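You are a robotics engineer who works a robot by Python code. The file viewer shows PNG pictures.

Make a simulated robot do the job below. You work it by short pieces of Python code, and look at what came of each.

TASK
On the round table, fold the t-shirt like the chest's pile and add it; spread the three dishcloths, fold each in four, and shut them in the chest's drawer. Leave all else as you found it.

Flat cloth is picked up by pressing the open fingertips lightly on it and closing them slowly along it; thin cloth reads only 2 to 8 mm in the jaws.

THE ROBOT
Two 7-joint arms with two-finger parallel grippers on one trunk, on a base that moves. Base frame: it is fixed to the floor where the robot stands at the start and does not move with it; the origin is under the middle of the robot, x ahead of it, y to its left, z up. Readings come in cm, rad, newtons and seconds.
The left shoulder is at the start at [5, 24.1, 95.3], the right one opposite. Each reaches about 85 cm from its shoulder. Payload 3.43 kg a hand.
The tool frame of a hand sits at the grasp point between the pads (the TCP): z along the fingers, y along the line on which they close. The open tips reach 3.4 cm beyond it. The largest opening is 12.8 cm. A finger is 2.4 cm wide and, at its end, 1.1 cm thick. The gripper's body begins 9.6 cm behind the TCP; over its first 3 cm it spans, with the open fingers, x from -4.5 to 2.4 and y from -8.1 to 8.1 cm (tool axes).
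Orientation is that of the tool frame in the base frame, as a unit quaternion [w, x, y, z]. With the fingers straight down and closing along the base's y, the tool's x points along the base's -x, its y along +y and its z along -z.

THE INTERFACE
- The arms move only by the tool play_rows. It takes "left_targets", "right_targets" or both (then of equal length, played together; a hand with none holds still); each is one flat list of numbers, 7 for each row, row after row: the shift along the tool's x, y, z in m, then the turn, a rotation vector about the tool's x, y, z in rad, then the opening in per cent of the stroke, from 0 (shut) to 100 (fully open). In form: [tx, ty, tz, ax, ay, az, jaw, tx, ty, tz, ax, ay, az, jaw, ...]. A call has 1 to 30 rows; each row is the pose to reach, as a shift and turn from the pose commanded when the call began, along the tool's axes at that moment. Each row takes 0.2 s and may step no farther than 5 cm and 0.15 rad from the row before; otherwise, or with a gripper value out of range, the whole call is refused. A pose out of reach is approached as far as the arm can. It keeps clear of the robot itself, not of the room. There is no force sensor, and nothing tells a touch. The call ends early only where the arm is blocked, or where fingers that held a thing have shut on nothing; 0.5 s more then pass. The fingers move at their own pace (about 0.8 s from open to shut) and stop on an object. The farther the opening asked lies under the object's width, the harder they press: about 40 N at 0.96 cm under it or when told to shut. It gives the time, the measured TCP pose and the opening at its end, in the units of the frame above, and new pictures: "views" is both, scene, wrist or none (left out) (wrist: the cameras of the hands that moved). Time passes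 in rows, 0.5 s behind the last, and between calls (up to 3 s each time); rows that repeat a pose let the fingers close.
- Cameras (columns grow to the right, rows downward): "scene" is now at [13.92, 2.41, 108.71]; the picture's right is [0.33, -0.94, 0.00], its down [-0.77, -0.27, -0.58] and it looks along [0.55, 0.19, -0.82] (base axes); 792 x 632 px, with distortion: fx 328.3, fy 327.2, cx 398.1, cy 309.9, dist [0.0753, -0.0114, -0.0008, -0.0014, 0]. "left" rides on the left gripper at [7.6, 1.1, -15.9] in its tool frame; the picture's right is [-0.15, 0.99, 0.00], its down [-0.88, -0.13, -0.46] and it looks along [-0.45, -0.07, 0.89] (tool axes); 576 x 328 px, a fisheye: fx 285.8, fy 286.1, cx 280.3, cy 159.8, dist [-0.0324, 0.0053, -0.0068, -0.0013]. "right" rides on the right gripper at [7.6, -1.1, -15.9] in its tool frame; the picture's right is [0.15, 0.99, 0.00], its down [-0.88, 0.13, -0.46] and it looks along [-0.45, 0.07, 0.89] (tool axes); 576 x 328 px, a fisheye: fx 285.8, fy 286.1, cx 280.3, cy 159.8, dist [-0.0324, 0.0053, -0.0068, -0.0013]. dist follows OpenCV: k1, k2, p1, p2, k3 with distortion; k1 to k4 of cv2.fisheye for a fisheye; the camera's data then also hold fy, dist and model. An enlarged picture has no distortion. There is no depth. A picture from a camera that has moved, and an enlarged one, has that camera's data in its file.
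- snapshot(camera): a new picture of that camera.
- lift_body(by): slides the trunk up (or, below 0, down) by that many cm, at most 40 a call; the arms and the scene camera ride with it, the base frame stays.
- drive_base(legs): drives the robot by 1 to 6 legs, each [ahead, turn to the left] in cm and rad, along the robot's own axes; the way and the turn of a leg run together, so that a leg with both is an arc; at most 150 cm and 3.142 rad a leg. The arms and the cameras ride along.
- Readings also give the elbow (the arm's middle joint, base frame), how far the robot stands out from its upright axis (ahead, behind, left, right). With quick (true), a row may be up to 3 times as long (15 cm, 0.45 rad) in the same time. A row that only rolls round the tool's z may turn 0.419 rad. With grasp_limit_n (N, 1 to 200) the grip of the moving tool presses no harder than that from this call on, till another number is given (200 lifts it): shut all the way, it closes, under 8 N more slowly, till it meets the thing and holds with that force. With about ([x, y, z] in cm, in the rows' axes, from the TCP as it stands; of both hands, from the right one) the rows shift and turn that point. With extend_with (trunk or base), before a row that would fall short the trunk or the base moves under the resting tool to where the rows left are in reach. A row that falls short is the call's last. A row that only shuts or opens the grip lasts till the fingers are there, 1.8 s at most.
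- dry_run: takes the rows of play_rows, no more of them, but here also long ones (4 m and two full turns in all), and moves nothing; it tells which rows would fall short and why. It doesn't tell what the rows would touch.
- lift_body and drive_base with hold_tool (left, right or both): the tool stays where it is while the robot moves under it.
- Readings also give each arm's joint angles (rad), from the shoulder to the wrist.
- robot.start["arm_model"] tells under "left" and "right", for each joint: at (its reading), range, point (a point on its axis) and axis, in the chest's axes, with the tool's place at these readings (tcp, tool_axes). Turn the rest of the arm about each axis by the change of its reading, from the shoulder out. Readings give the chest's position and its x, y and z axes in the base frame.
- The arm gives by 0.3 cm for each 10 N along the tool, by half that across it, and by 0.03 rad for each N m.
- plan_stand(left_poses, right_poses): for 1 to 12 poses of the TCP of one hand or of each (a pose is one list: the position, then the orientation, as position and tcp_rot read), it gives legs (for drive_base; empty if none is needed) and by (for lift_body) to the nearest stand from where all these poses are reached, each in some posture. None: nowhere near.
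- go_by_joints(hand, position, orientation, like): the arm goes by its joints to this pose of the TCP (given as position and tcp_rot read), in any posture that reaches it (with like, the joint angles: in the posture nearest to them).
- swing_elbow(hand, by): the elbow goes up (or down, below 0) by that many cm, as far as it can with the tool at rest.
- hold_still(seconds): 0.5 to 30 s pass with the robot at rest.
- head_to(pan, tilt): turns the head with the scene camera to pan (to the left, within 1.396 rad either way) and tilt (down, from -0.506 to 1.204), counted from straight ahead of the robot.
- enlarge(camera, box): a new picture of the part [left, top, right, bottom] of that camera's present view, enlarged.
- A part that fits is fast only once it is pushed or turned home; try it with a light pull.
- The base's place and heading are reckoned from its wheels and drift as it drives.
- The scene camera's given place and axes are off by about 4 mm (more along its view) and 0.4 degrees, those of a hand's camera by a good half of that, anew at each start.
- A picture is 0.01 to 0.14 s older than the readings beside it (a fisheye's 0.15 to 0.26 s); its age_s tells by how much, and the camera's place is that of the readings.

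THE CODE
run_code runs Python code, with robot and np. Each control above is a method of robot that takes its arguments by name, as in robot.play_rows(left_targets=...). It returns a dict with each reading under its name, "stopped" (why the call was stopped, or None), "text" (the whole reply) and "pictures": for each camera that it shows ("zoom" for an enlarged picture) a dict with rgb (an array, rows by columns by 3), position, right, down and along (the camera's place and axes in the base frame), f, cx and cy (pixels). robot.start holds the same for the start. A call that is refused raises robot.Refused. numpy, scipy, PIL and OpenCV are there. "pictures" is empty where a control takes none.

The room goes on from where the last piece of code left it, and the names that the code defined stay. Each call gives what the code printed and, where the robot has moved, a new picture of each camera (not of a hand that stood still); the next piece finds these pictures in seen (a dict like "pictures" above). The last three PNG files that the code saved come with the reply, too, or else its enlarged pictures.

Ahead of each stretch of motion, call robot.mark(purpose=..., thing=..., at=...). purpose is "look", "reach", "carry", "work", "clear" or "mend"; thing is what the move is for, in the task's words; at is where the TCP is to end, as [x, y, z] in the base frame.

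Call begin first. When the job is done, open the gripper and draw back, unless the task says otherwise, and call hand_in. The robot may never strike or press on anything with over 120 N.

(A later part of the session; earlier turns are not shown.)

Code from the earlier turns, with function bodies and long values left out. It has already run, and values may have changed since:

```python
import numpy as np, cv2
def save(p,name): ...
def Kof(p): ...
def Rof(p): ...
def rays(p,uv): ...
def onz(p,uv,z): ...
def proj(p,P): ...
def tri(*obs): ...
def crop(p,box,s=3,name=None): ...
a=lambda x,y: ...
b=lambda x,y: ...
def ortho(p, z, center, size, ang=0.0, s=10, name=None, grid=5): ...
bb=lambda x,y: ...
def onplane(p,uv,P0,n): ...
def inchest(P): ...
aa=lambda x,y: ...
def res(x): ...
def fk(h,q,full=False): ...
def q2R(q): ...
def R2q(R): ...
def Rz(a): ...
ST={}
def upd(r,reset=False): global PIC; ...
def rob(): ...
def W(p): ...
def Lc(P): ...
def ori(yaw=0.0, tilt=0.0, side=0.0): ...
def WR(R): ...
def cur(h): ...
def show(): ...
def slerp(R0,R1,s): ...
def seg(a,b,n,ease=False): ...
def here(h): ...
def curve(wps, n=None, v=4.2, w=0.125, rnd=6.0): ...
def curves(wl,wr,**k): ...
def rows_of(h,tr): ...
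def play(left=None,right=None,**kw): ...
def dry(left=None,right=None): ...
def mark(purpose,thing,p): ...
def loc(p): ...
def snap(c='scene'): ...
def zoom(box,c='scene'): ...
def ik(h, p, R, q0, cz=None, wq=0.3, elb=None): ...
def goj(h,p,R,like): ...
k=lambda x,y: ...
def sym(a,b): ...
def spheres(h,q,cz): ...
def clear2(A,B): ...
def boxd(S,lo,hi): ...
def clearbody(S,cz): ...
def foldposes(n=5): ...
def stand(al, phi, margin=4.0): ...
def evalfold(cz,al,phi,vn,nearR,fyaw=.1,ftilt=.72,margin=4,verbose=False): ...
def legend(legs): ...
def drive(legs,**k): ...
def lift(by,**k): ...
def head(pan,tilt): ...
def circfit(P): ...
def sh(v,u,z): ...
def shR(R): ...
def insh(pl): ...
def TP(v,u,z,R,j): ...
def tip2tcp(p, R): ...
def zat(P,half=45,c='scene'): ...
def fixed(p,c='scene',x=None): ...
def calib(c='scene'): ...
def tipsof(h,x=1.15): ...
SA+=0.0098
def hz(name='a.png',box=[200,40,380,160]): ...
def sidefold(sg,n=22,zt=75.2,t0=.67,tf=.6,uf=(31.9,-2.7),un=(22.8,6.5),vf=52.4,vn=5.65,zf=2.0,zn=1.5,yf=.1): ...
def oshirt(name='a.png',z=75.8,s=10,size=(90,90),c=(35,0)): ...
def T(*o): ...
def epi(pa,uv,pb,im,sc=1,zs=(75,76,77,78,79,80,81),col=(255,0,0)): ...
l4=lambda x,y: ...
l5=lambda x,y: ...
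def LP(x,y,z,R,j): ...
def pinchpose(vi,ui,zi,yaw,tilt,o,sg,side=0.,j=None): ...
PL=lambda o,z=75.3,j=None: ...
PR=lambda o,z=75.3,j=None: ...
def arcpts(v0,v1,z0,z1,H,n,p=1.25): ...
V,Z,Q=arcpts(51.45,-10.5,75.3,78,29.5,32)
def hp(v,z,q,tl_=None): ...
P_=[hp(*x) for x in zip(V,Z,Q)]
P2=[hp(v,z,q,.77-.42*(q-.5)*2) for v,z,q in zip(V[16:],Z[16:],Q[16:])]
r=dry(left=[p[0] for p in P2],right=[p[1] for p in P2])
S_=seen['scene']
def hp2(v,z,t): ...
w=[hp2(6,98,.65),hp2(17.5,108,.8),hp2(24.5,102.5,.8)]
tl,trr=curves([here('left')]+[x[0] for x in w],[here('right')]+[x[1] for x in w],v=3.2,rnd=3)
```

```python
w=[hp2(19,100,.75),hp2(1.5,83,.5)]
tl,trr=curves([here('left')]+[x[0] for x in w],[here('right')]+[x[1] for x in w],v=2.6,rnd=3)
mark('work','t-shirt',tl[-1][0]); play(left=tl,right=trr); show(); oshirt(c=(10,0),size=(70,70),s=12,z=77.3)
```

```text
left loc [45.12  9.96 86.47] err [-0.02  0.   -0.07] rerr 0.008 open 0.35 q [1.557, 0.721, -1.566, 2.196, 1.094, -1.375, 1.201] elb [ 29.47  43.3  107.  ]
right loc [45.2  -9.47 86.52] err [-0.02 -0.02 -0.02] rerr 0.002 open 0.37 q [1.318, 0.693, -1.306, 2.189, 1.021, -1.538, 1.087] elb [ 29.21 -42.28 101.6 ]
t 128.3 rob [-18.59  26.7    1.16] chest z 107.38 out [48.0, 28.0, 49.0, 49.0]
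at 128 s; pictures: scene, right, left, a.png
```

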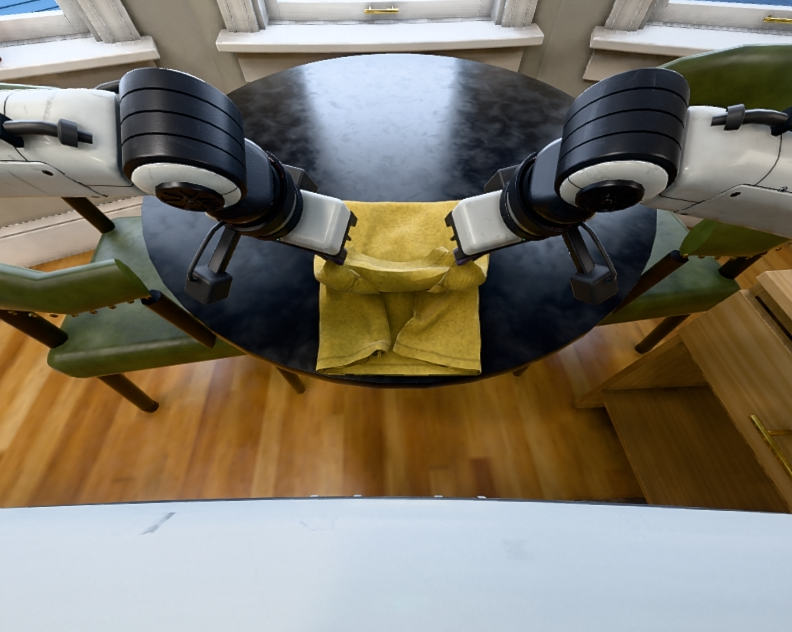

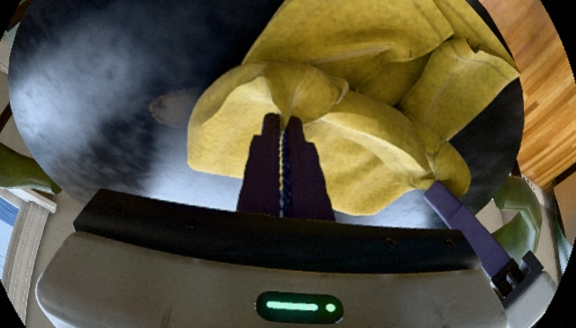

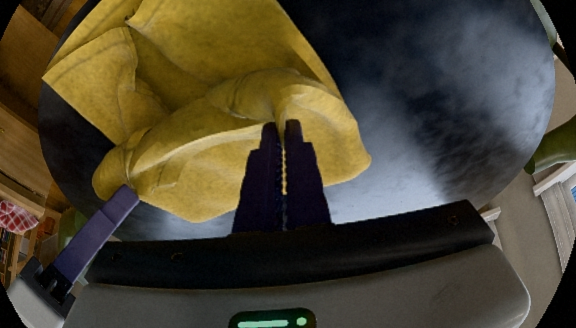

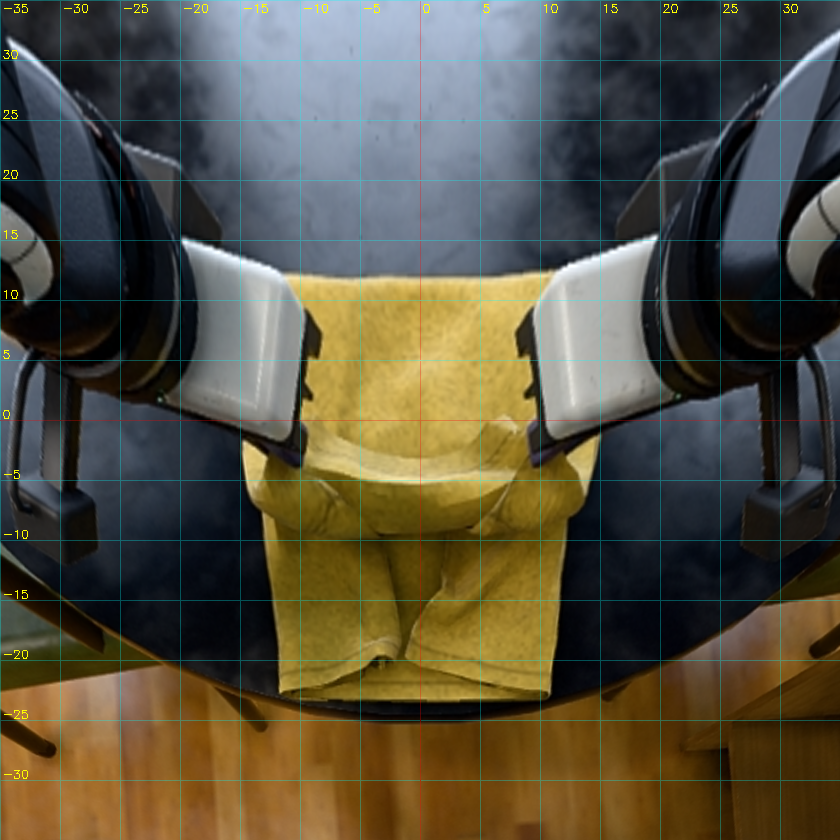

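```python
w=[hp2(-.8,79.3,.5)]
tl=seg(here('left'),w[0][0],3); trr=seg(here('right'),w[0][1],3)
def hp3(v,u,z,t,o): return TP(v,.3+u,z,ori(-.33,t),o/12.8*100),TP(v,.3-u,z,ori(.33,t),o/12.8*100)
for a in [(-.6,10.2,79.3,.5,2.0),(-.4,10.8,79.4,.5,3.6),(-.4,10.8,79.6,.5,3.8),(-.4,11,81.5,.48,3.8),(0,11.5,84.5,.42,3.8),(2,13,87,.35,3.8),(5,15.5,88,.3,3.8)]:
    x=hp3(*a); tl.append(x[0]); trr.append(x[1])
mark('clear','t-shirt',tl[-1][0]); play(left=tl,right=trr); show(); oshirt(c=(10,0),size=(70,70),s=12,z=77.3)
Za=zat(sh(2,0,77),100); save(Za,'b.png')
```

```text
left loc [49.25 15.73 91.63] err [-0.04 -0.01  0.04] rerr 0.004 open 3.82 q [1.665, 0.763, -1.471, 1.897, 1.468, -1.496, 0.819] elb [ 28.54  44.21 109.9 ]
right loc [ 49.36 -15.25  91.68] err [-0.06 -0.05  0.09] rerr 0.005 open 3.75 q [1.452, 0.721, -1.204, 1.887, 1.358, -1.658, 0.771] elb [ 29.31 -43.   105.3 ]
t 130.9 rob [-18.59  26.7    1.16] chest z 107.46 out [52.0, 28.0, 50.0, 50.0]
at 131 s; pictures: scene, right, left, a.png, b.png
```

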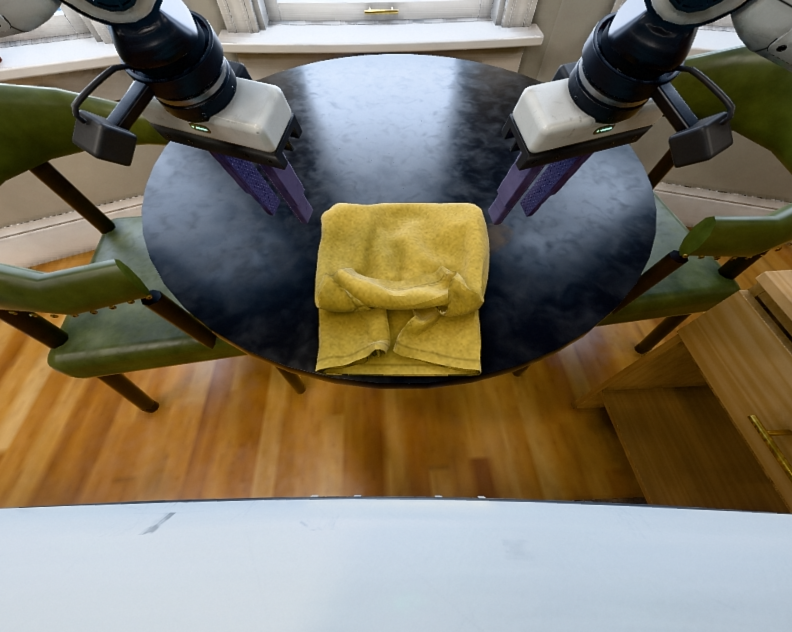

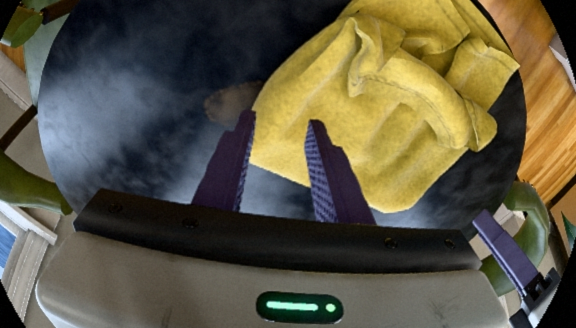

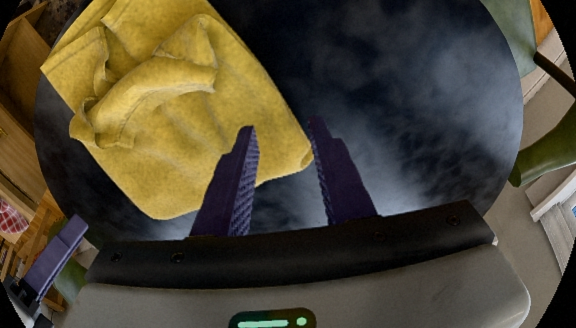

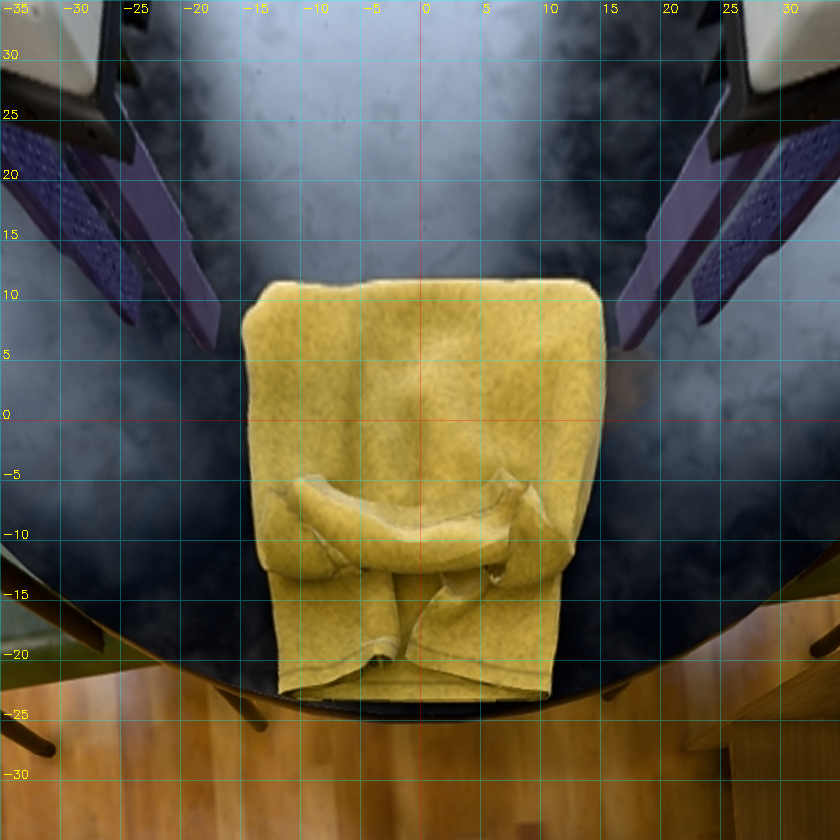

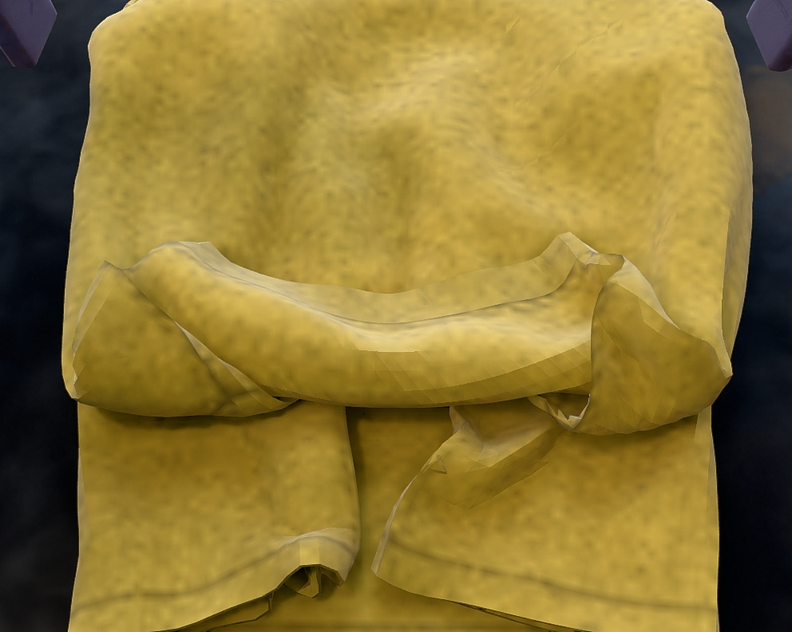

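```python
Zl=zoom([50,0,330,230],'left'); Zr=zoom([240,0,530,230],'right')
fa,fl,fr=fixed(Za),fixed(Zl,'left'),fixed(Zr,'right')
iml=cv2.resize(Zl['rgb'],None,fx=1.7,fy=1.7,interpolation=cv2.INTER_CUBIC); imr=cv2.resize(Zr['rgb'],None,fx=1.7,fy=1.7,interpolation=cv2.INTER_CUBIC)
for uv,col in (((107,261),(255,0,0)),((207,242),(0,0,255)),((568,233),(0,120,0)),((622,256),(255,0,255)),((390,293),(0,0,0)),((731,375),(0,200,200))):
    epi(fa,uv,fl,iml,1.7,zs=range(76,84),col=col); epi(fa,uv,fr,imr,1.7,zs=range(76,84),col=col)
save(iml,'a.png'); save(imr,'b.png')
```

```text
at 131 s; pictures: a.png, b.png
```

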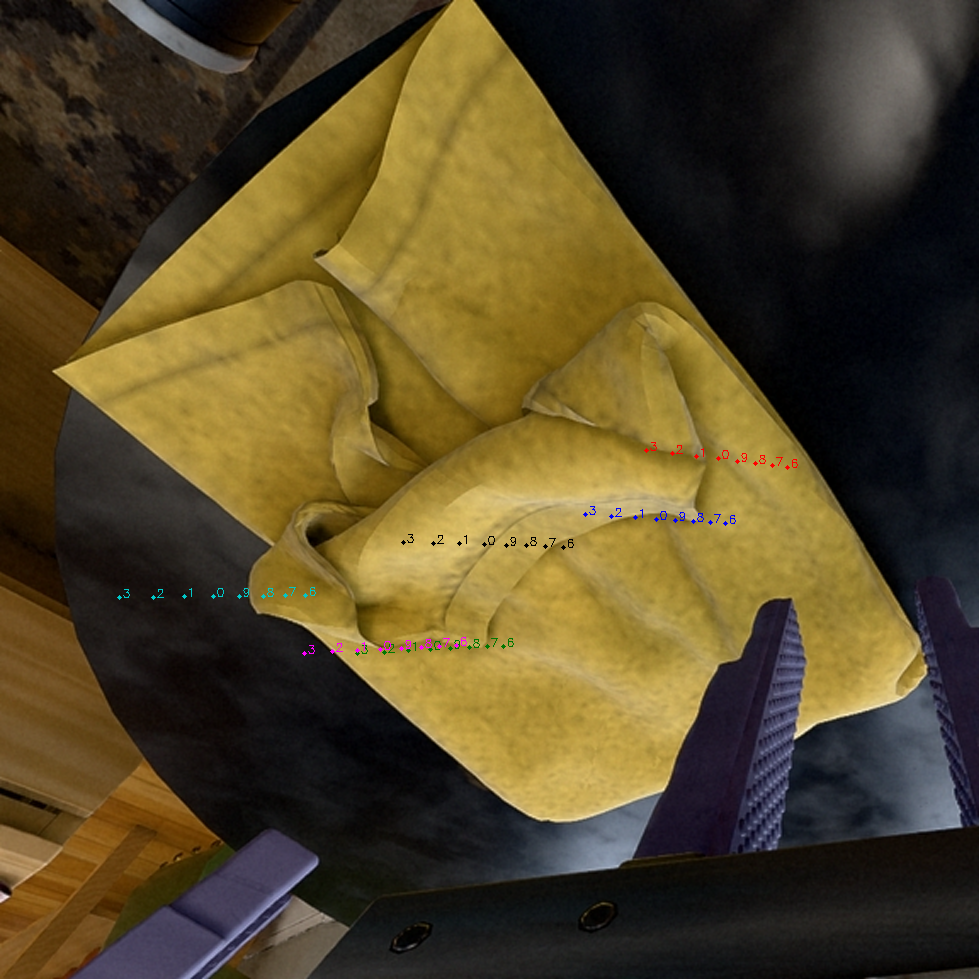

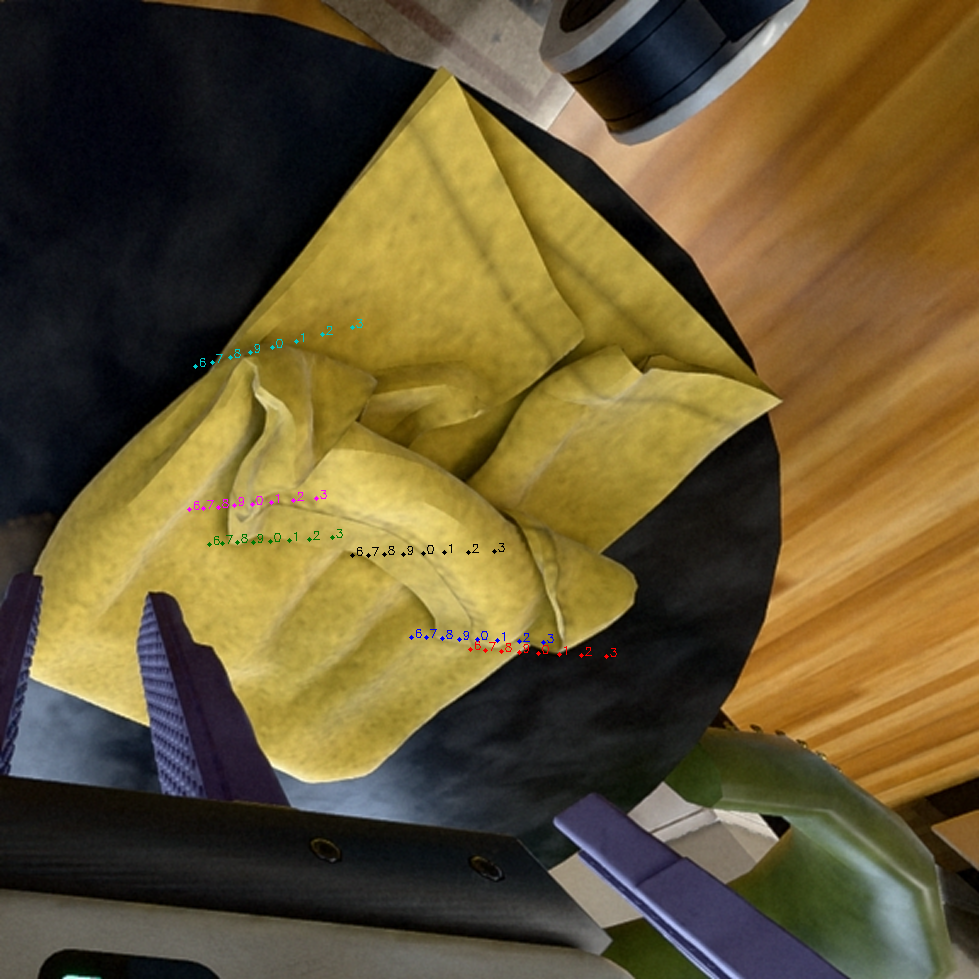

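```python
def hb(v,z,t=.15,ul=8.6,ur=-7.6,o=4.6): return TP(v,ul,z,ori(-.25,t,-.14),o/12.8*100),TP(v,ur,z,ori(.25,t,.14),o/12.8*100)
w=[hb(8,82),hb(6.5,79.2)]
tl,trr=curves([here('left')]+[x[0] for x in w],[here('right')]+[x[1] for x in w],v=3,rnd=3)
e=hb(-3.5,78.6); tl+=seg(tl[-1],e[0],6); trr+=seg(trr[-1],e[1],6)
e2=hb(-13,77.2); r=dry(left=tl+seg(tl[-1],e2[0],4),right=trr+seg(trr[-1],e2[1],4))
if 'every row' in r['text']:
    mark('work','t-shirt',e2[0][0]); play(left=tl,right=trr); show(); Za=zat(sh(0,0,77),110); save(Za,'b.png')
```

```text
every row is in reach
left loc [41.48  8.8  82.06] err [ 0.02 -0.04 -0.04] rerr 0.007 open 4.62 q [1.487, 0.658, -1.557, 2.016, 1.417, -1.377, 1.114] elb [ 30.51  41.68 105.5 ]
right loc [41.47 -7.98 82.08] err [-0.06 -0.02 -0.02] rerr 0.003 open 4.26 q [1.253, 0.616, -1.29, 2.005, 1.311, -1.566, 1.061] elb [ 30.09 -40.27  99.9 ]
t 134.3 rob [-18.59  26.7    1.16] chest z 107.59 out [45.0, 28.0, 47.0, 47.0]
at 134 s; pictures: scene, right, left, b.png
```

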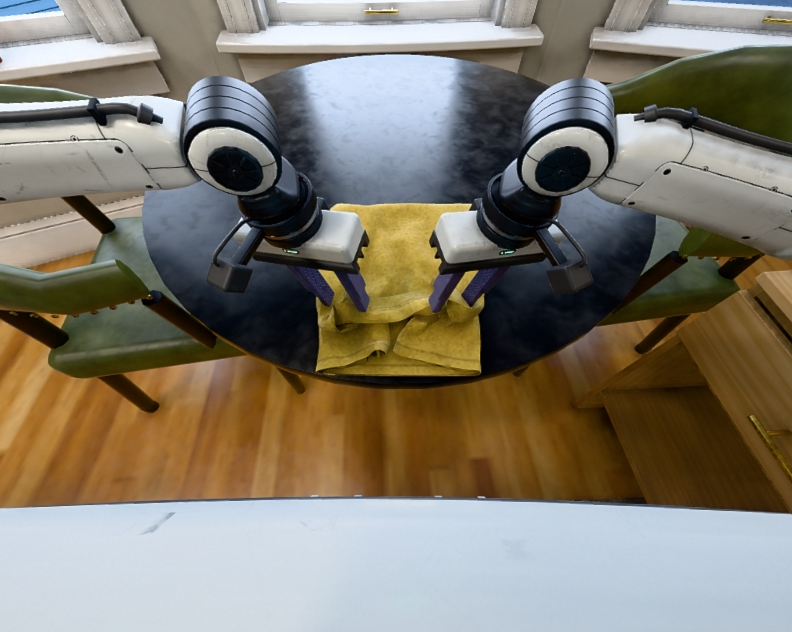

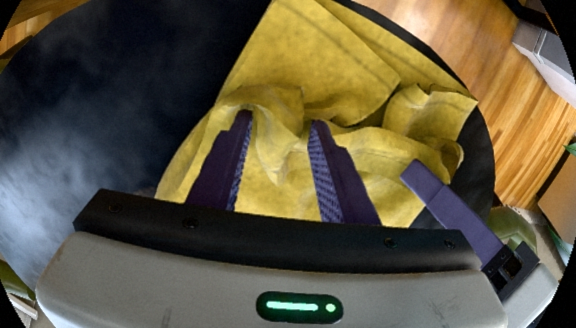

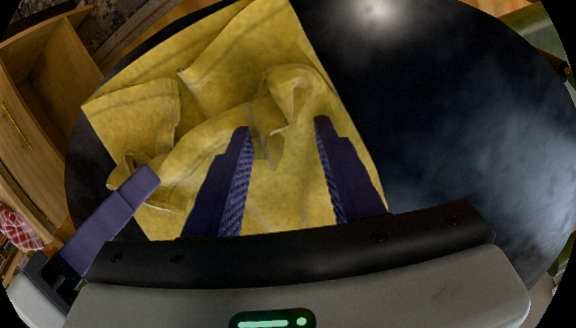

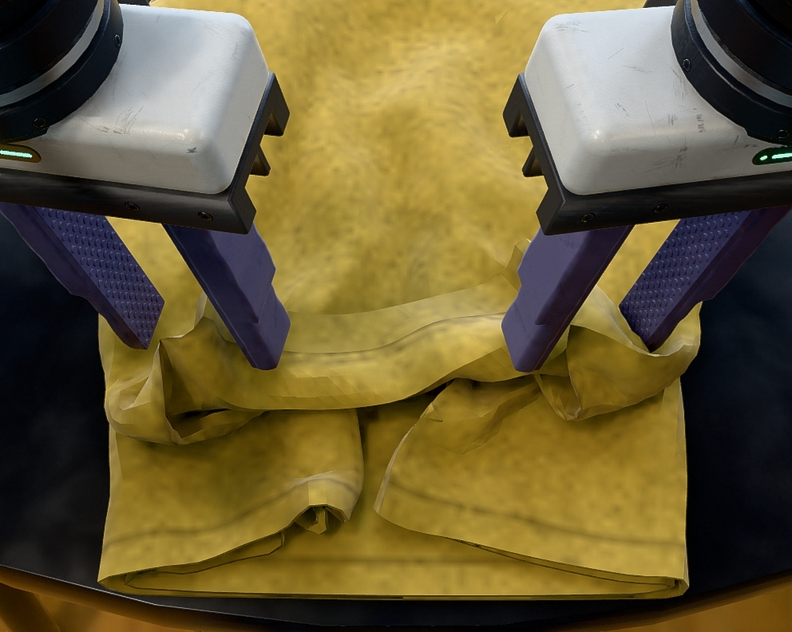

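```python
e=hb(-5.5,77.5); e2=hb(-12,76.9); e3=hb(-13,81,ul=10,ur=-9); e4=hb(-6,86,ul=14,ur=-13)
tl=seg(here('left'),e[0],2); trr=seg(here('right'),e[1],2)
tl+=seg(tl[-1],e2[0],5); trr+=seg(trr[-1],e2[1],5)
a_,b_=curves([tl[-1],e3[0],e4[0]],[trr[-1],e3[1],e4[1]],rnd=3); tl+=a_; trr+=b_
play(left=tl,right=trr); show(); Za=zat(sh(0,0,77),110); save(Za,'b.png'); oshirt(c=(10,0),size=(70,70),s=12,z=77.3);
```

```text
left loc [38.94 14.22 89.53] err [ 0.   -0.02  0.03] rerr 0.002 open 4.62 q [1.602, 0.857, -1.424, 2.152, 1.621, -1.504, 1.049] elb [ 26.6   46.42 108.5 ]
right loc [ 39.02 -13.43  89.56] err [-0.03 -0.05  0.06] rerr 0.002 open 4.55 q [1.36, 0.792, -1.147, 2.143, 1.532, -1.682, 1.044] elb [ 27.55 -44.74 103.5 ]
t 137.4 rob [-18.59  26.7    1.16] chest z 107.52 out [43.0, 28.0, 52.0, 52.0]
at 138 s; pictures: scene, right, left, b.png, a.png
```

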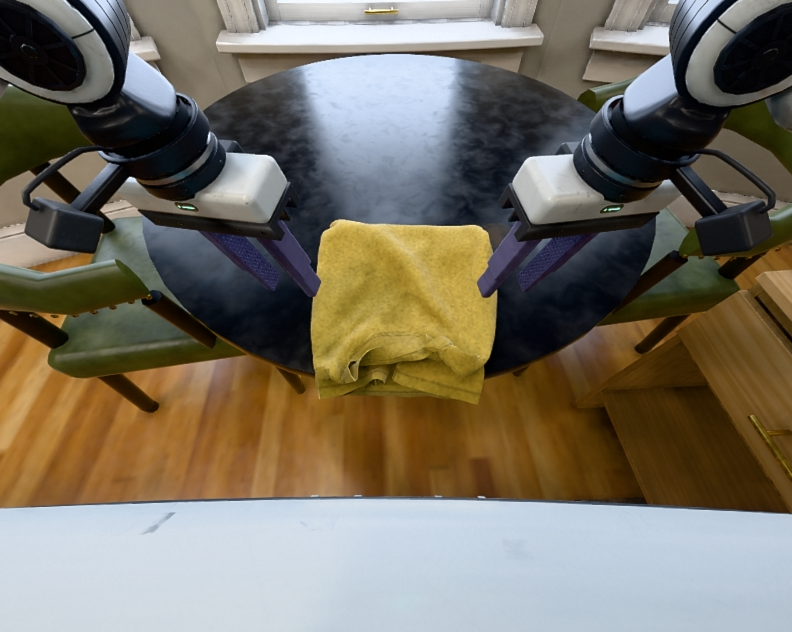

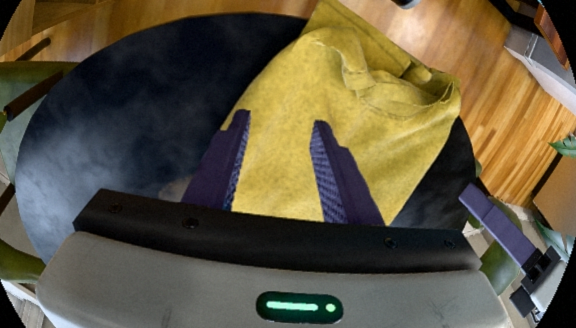

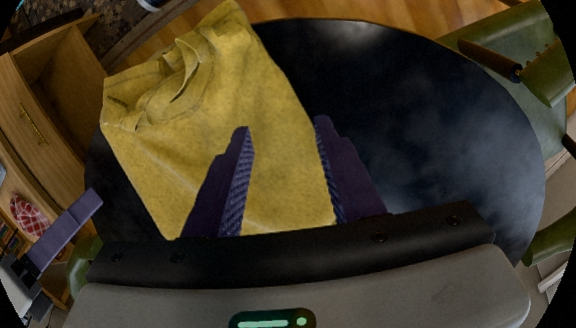

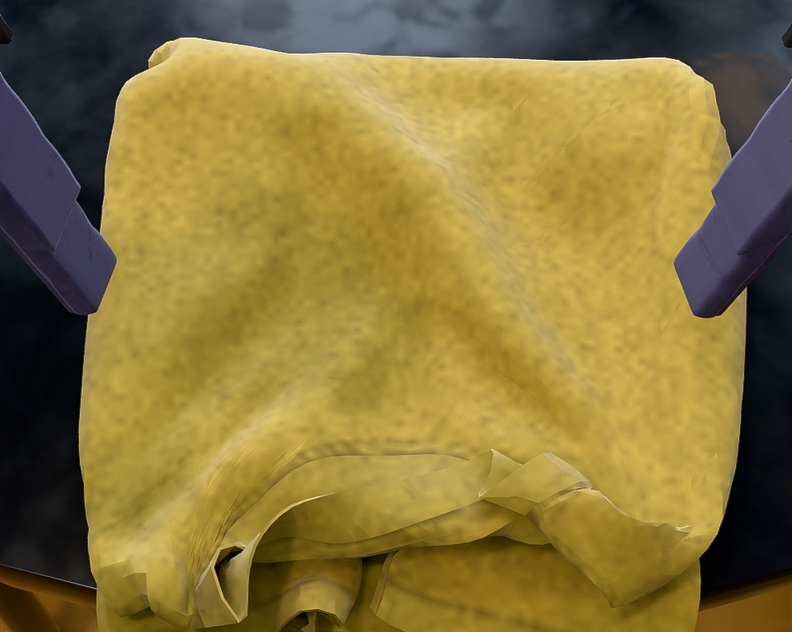

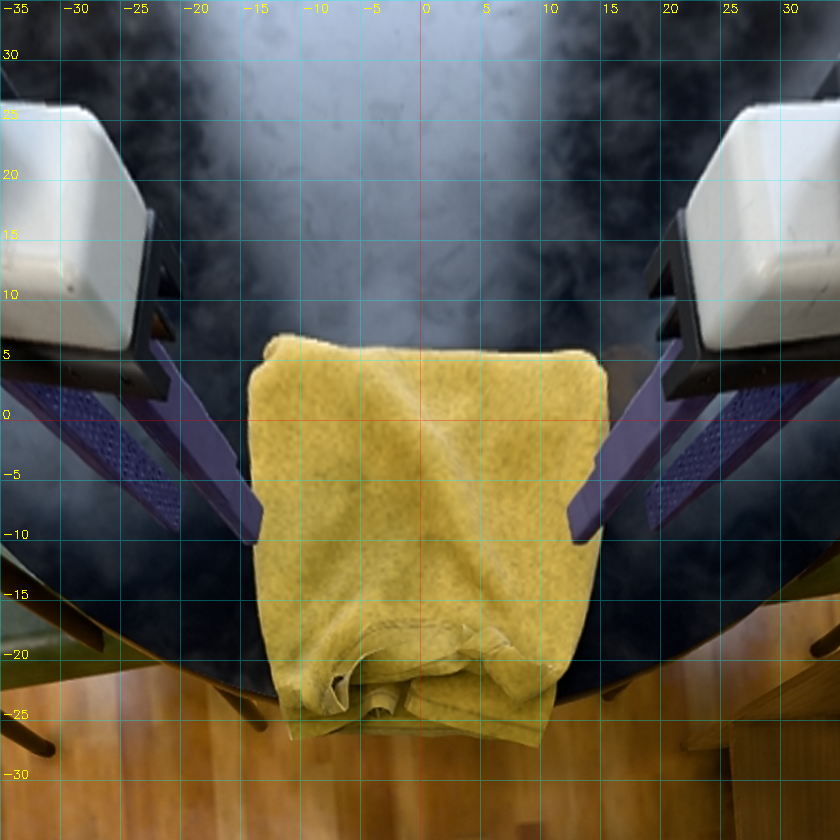

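```python
def tw(a,zl,zr):
    s=a/np.pi; k=min(1,s*2.5); k=3*k*k-2*k**3
    c=np.array([2.5+3.3*k,0-2*s]); d=np.array([np.cos(a),np.sin(a)])*9
    return TP(*(c+d),zl,ori(-np.pi+a),100),TP(*(c-d),zr,ori(a),100)
s0=tw(0,76.3,76.0); s1=tw(0,81,81)
tl,trr=curves([here('left'),TP(6,9,86,ori(-1.7),80),s1[0],tw(0,78.5,0)[0],s0[0]],[here('right'),TP(-7,-9,85,ori(.1),80),s1[1],tw(0,0,78.5)[1],s0[1]],rnd=3)
print(len(tl)); r=dry(left=tl,right=trr)
A=[tw(a,76.3,76.0) for a in np.linspace(0,np.pi,13)[1:]]
r2=dry(left=tl[1::2]+[s0[0]]+[x[0] for x in A],right=trr[1::2]+[s0[1]]+[x[1] for x in A])
if 'every row' in r['text'] and 'every row' in r2['text']:
    mark('reach','t-shirt',s0[0][0]); play(left=tl,right=trr); show()
```

```text
25
every row is in reach
every row is in reach
left loc [55.82 -0.01 79.89] err [ 0.05 -0.    0.19] rerr 0.004 open 12.67 q [1.487, -0.002, -1.56, 0.899, 1.496, -1.529, -2.234] elb [ 35.75  22.16 104.9 ]
right loc [37.74 -0.05 79.54] err [-0.03  0.02  0.14] rerr 0.005 open 12.56 q [1.386, 0.257, -1.515, 1.803, 1.4, -1.623, 1.536] elb [ 34.85 -29.84 102.  ]
t 143.0 rob [-18.59  26.7    1.16] chest z 107.48 out [66.0, 28.0, 29.0, 35.0]
at 143 s; pictures: scene, right, left
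```

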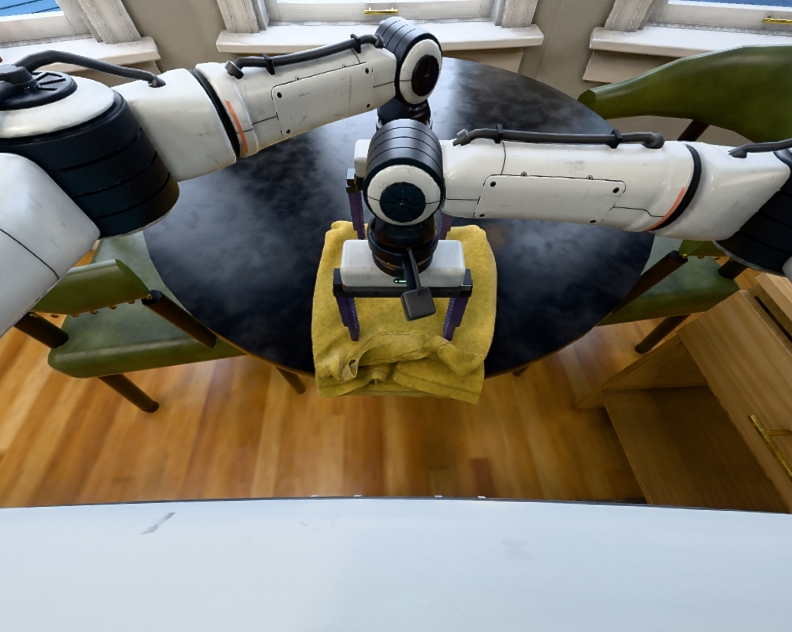

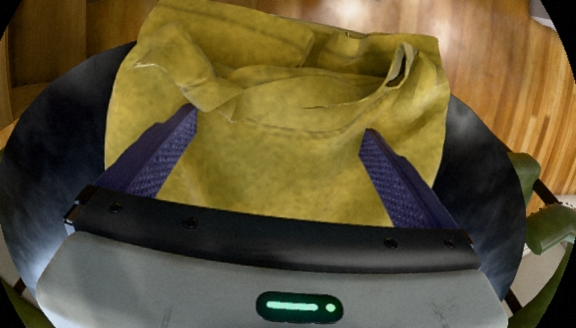

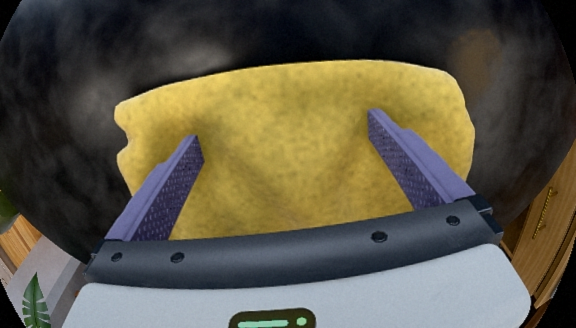

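```python
def tw(a,dv,zl=76.3,zr=76.0):
    s=a/np.pi; c=np.array([2.5+dv,0-2*s]); d=np.array([np.cos(a),np.sin(a)])*9
    return TP(*(c+d),zl,ori(-np.pi+a),100),TP(*(c-d),zr,ori(a),100)
A=[tw(0.0,1.2),tw(.03,2.4),tw(.09,3.2)]+[tw(a,3.5) for a in np.linspace(.2,np.pi,26)]
mark('work','t-shirt',A[-1][0][0]); play(left=[x[0] for x in A[:15]],right=[x[1] for x in A[:15]]); show()
```

```text
left loc [51.05  7.93 79.88] err [ 0.12 -0.06  0.18] rerr 0.003 open 12.65 q [1.484, 0.353, -1.567, 1.407, 1.492, -1.529, -0.585] elb [ 34.53  33.07 104.8 ]
right loc [ 49.56 -10.03  79.52] err [-0.06 -0.07  0.12] rerr 0.004 open 12.56 q [1.454, 0.445, -1.541, 1.517, 1.466, -1.541, -0.424] elb [ 33.45 -35.45 104.1 ]
t 146.5 rob [-18.59  26.7    1.16] chest z 107.38 out [59.0, 28.0, 39.0, 42.0]
at 146 s; pictures: scene, right, left
```

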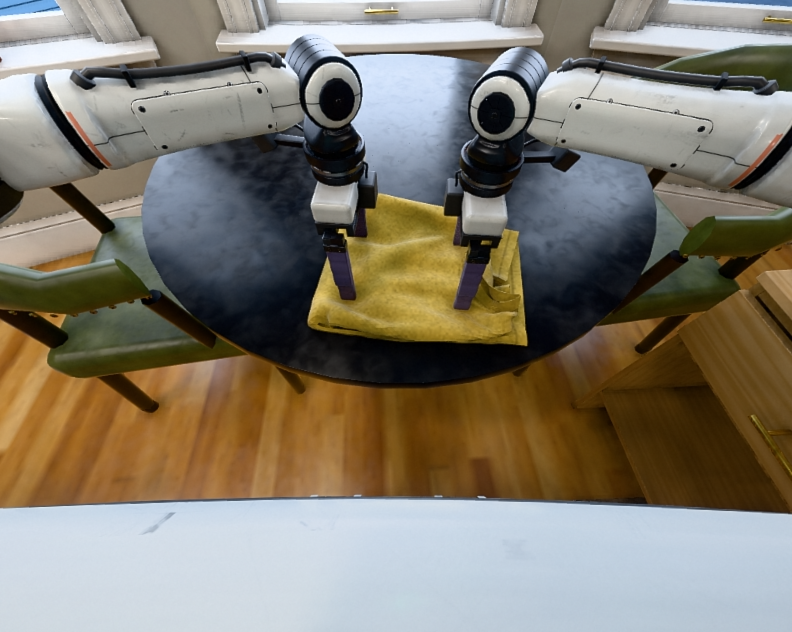

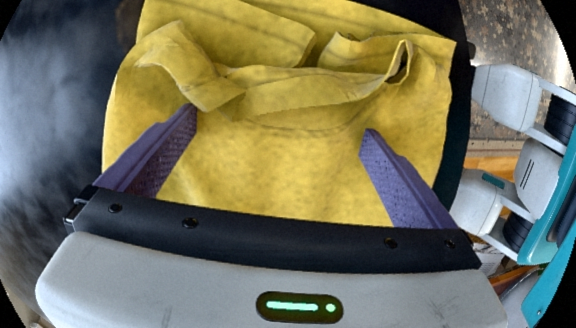

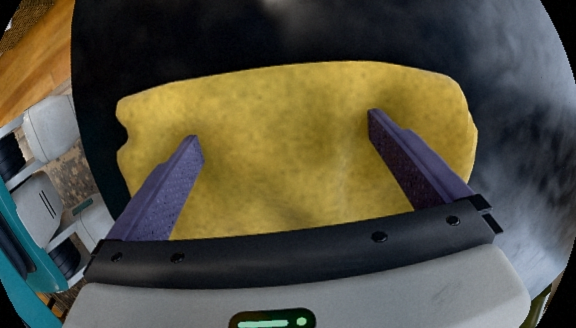

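```python
Zs1=zoom([420,200,560,360]); Zr1=zoom([100,0,480,150],'right'); P1=(np.array(ST['right_position']),q2R(ST['right_tcp_rot']))
play(left=[x[0] for x in A[15:]],right=[x[1] for x in A[15:]]); show()
Zr=zoom([120,0,320,150],'right'); Zr2=zoom([280,0,480,150],'right'); save(np.hstack([Zr['rgb'],Zr2['rgb']]),'a.png'); save(Zs1,'b.png')
```

```text
left loc [41.34 -2.14 79.84] err [ 0.06 -0.08  0.14] rerr 0.008 open 12.65 q [1.426, 0.168, -1.532, 1.611, 1.428, -1.585, 1.44] elb [ 35.42  27.47 103.1 ]
right loc [59.22 -2.   79.52] err [-0.06 -0.01  0.12] rerr 0.006 open 12.56 q [1.48, -0.047, -1.541, 0.688, 1.48, -1.522, -2.412] elb [ 35.61 -20.47 104.71]
t 151.5 rob [-18.59  26.7    1.16] chest z 107.48 out [69.0, 28.0, 32.0, 29.0]
at 151 s; pictures: scene, right, left, a.png, b.png
```

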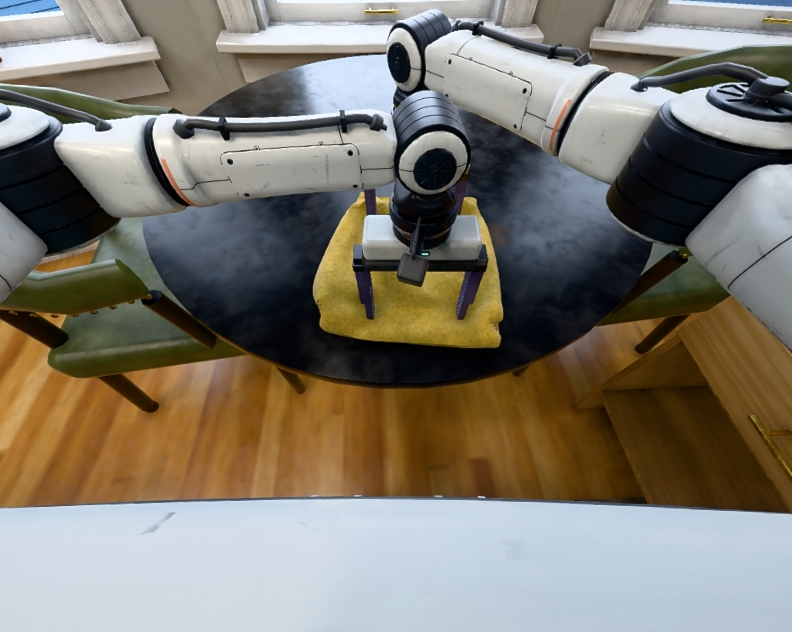

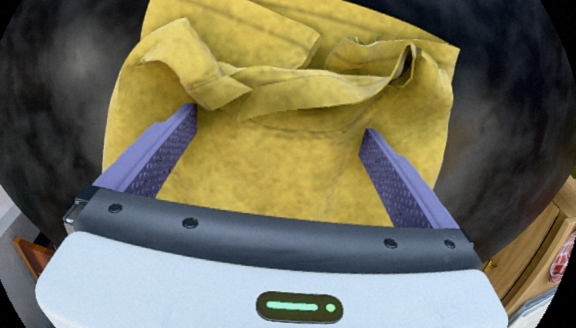

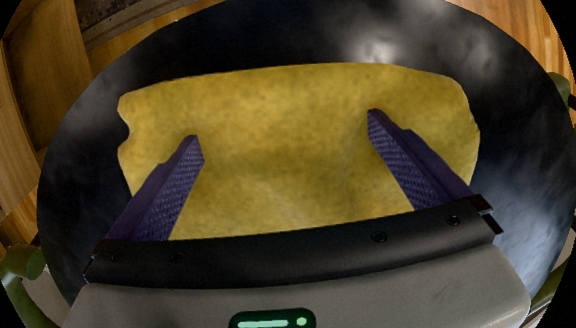

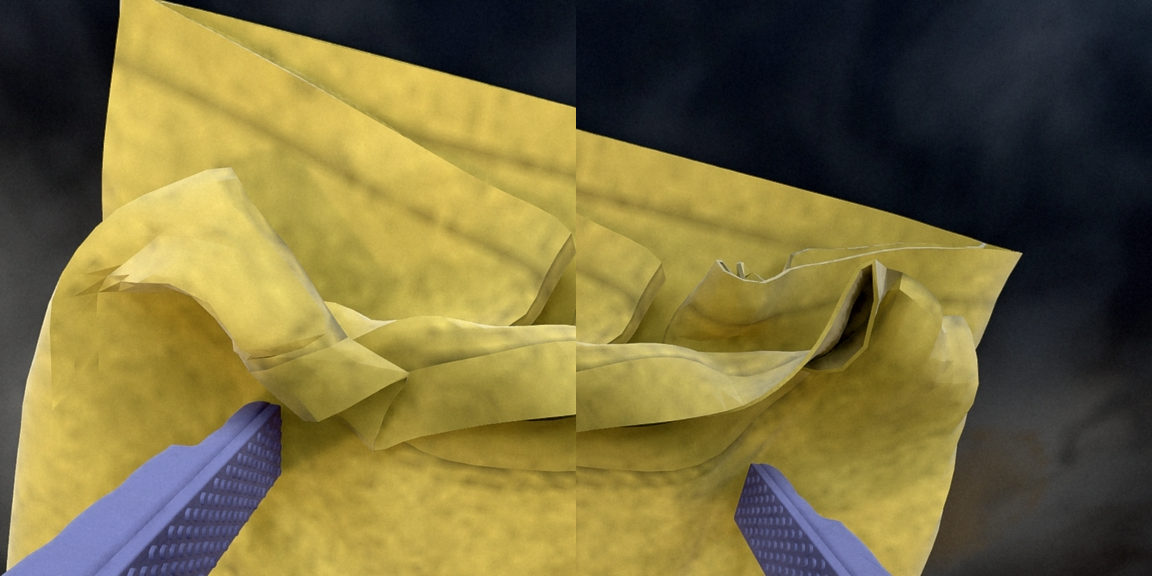

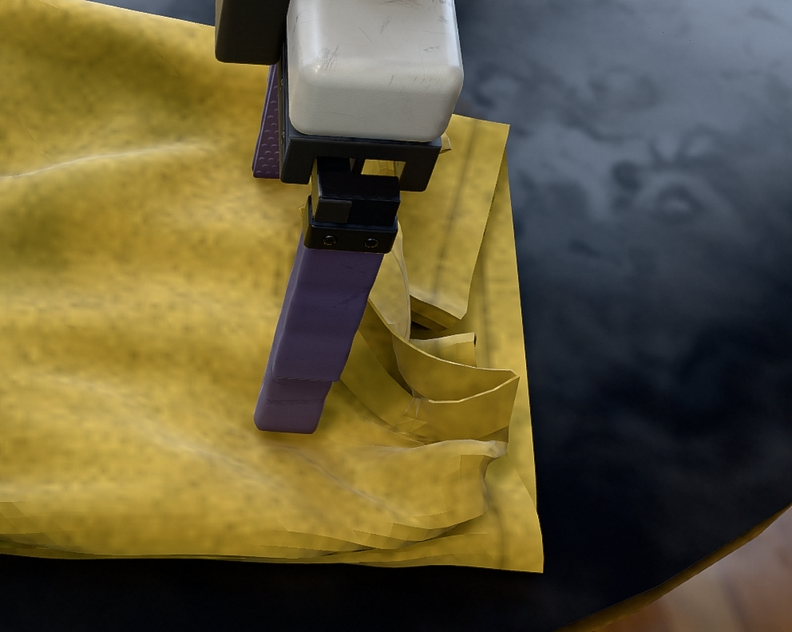

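```python
fr=fixed(Zr,'right'); fr2=fixed(Zr2,'right')
for nm,uv in (('sh corner',(98,293)),('fold tip',(230,170)),('ear edge',(185,300)),('ear edge2',(250,372)),('collar a',(315,420)),('collar b',(378,448)),('band edge',(570,415)),('band fold',(570,328))):
    print(nm,[insh(Lc(onz(fr,uv,z))) for z in(77.5,79)])
print('hem',insh(Lc(onz(fr,(135,0),75.6))),insh(Lc(onz(fr2,(1021-576,253),75.6))),'R sh',insh(Lc(onz(fr2,(965-576,320),77))),insh(Lc(onz(fr2,(877-576,262),78.5))))
ortho(fixed(seen['right'],'right'),77.5,W(sh(18,-2,75)),(40,24),SA,24,'a.png',2);
```

```text
sh corner [array([18.86,  8.53, 77.5 ]), array([19.14,  7.74, 79.  ])]
fold tip [array([22.21,  5.06, 77.5 ]), array([22.21,  4.56, 79.  ])]
ear edge [array([19.02,  6.3 , 77.5 ]), array([19.29,  5.7 , 79.  ])]
ear edge2 [array([17.37,  4.63, 77.5 ]), array([17.78,  4.17, 79.  ])]
collar a [array([16.26,  2.8 , 77.5 ]), array([16.76,  2.5 , 79.  ])]
collar b [array([15.68,  0.95, 77.5 ]), array([16.23,  0.8 , 79.  ])]
band edge [array([17.47, -4.39, 77.5 ]), array([17.87, -4.09, 79.  ])]
band fold [array([19.82, -3.87, 77.5 ]), array([20.02, -3.61, 79.  ])]
hem [25.5   7.88 75.6 ] [ 24.02 -14.9   75.6 ] R sh [ 21.89 -13.12  77.  ] [22.97 -9.05 78.5 ]
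at 151 s; pictures: a.png
```

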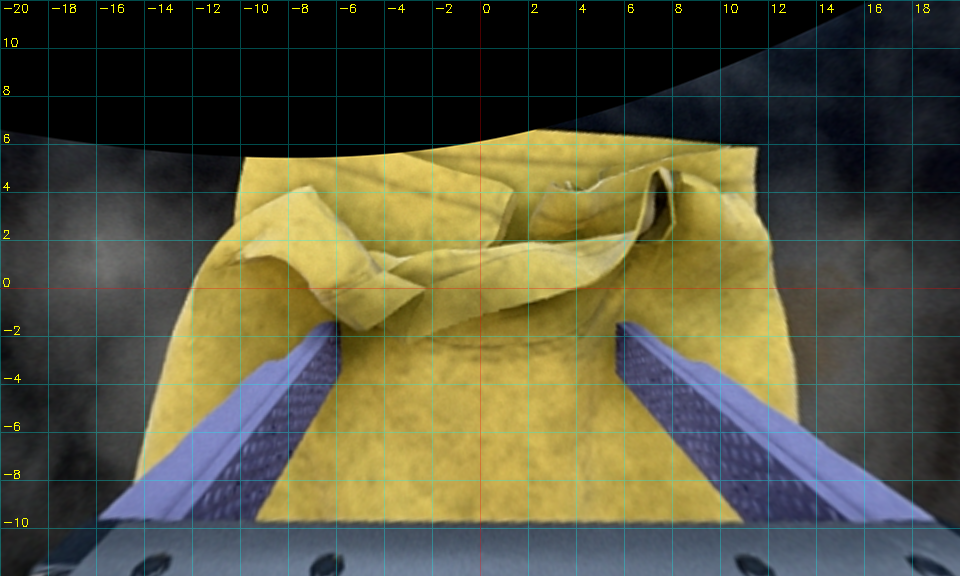

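```python
J4=3.6/12.8*100
trr=curve([here('right'),TP(14,0,78.8,ori(np.pi,-.15),60),TP(13.2,3.2,78.6,ori(np.pi,-.35),J4),TP(13.6,3.2,77.1,ori(np.pi,-.4),J4)],n=7,rnd=2)
trr+=seg(trr[-1],TP(21,3.2,77.0,ori(np.pi,-.55),J4),5); trr+=seg(trr[-1],TP(27.5,3.0,76.7,ori(np.pi,-.66),J4),5)
trr+=seg(trr[-1],TP(27,0,82,ori(np.pi,-.62),J4),3)
r=dry(right=trr)
if 'every row' in r['text']:
    mark('work','t-shirt',trr[-4][0]); play(right=trr); show(); ortho(fixed(snap('right'),'right'),77.5,W(sh(18,-2,75)),(40,30),SA,24,'a.png',2)
```

```text
right hand would fall short: row 6, 7, 8, 9, 10, 11, 12, 13, 14 (row 6: the arm would meet the other arm; short by 1.0 cm and 0.07 rad; another posture of the arm reaches the last pose; with extend_with the robot looks for a place from which the rows are in reach)
at 152 s; pictures: scene
```

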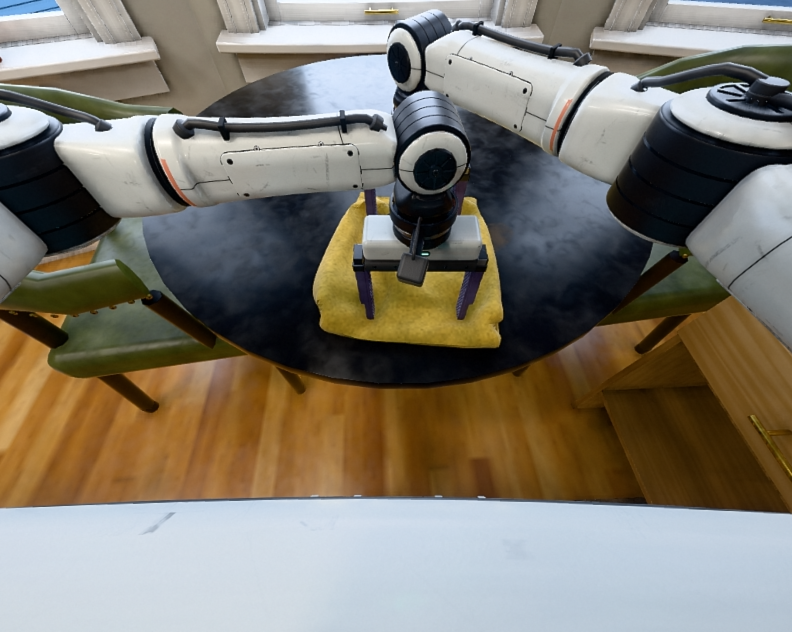

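```python
tl=seg(here('left'),TP(-4.15,-2,76.3,ori(0,.36),100),5)
r=dry(left=tl,right=trr)
if 'every row' in r['text']:
    mark('work','t-shirt',trr[-4][0]); play(left=tl,right=trr); show(); ortho(fixed(snap('right'),'right'),77.5,W(sh(18,-2,75)),(40,30),SA,24,'a.png',2)
```

```text
every row is in reach
left loc [40.02 -2.09 79.96] err [ 0.01 -0.02  0.07] rerr 0.010 open 12.65 q [1.461, 0.178, -1.649, 1.936, 1.077, -1.585, 1.78] elb [ 35.49  27.82 103.9 ]
right loc [70.21  0.01 85.48] err [-0.02 -0.04  0.04] rerr 0.006 open 3.63 q [1.569, -0.007, -1.684, 0.874, 1.119, -1.112, -2.126] elb [ 35.81 -21.69 107.1 ]
t 156.2 rob [-18.59  26.7    1.16] chest z 107.38 out [73.0, 28.0, 33.0, 29.0]
at 156 s; pictures: scene, right, left, a.png
```

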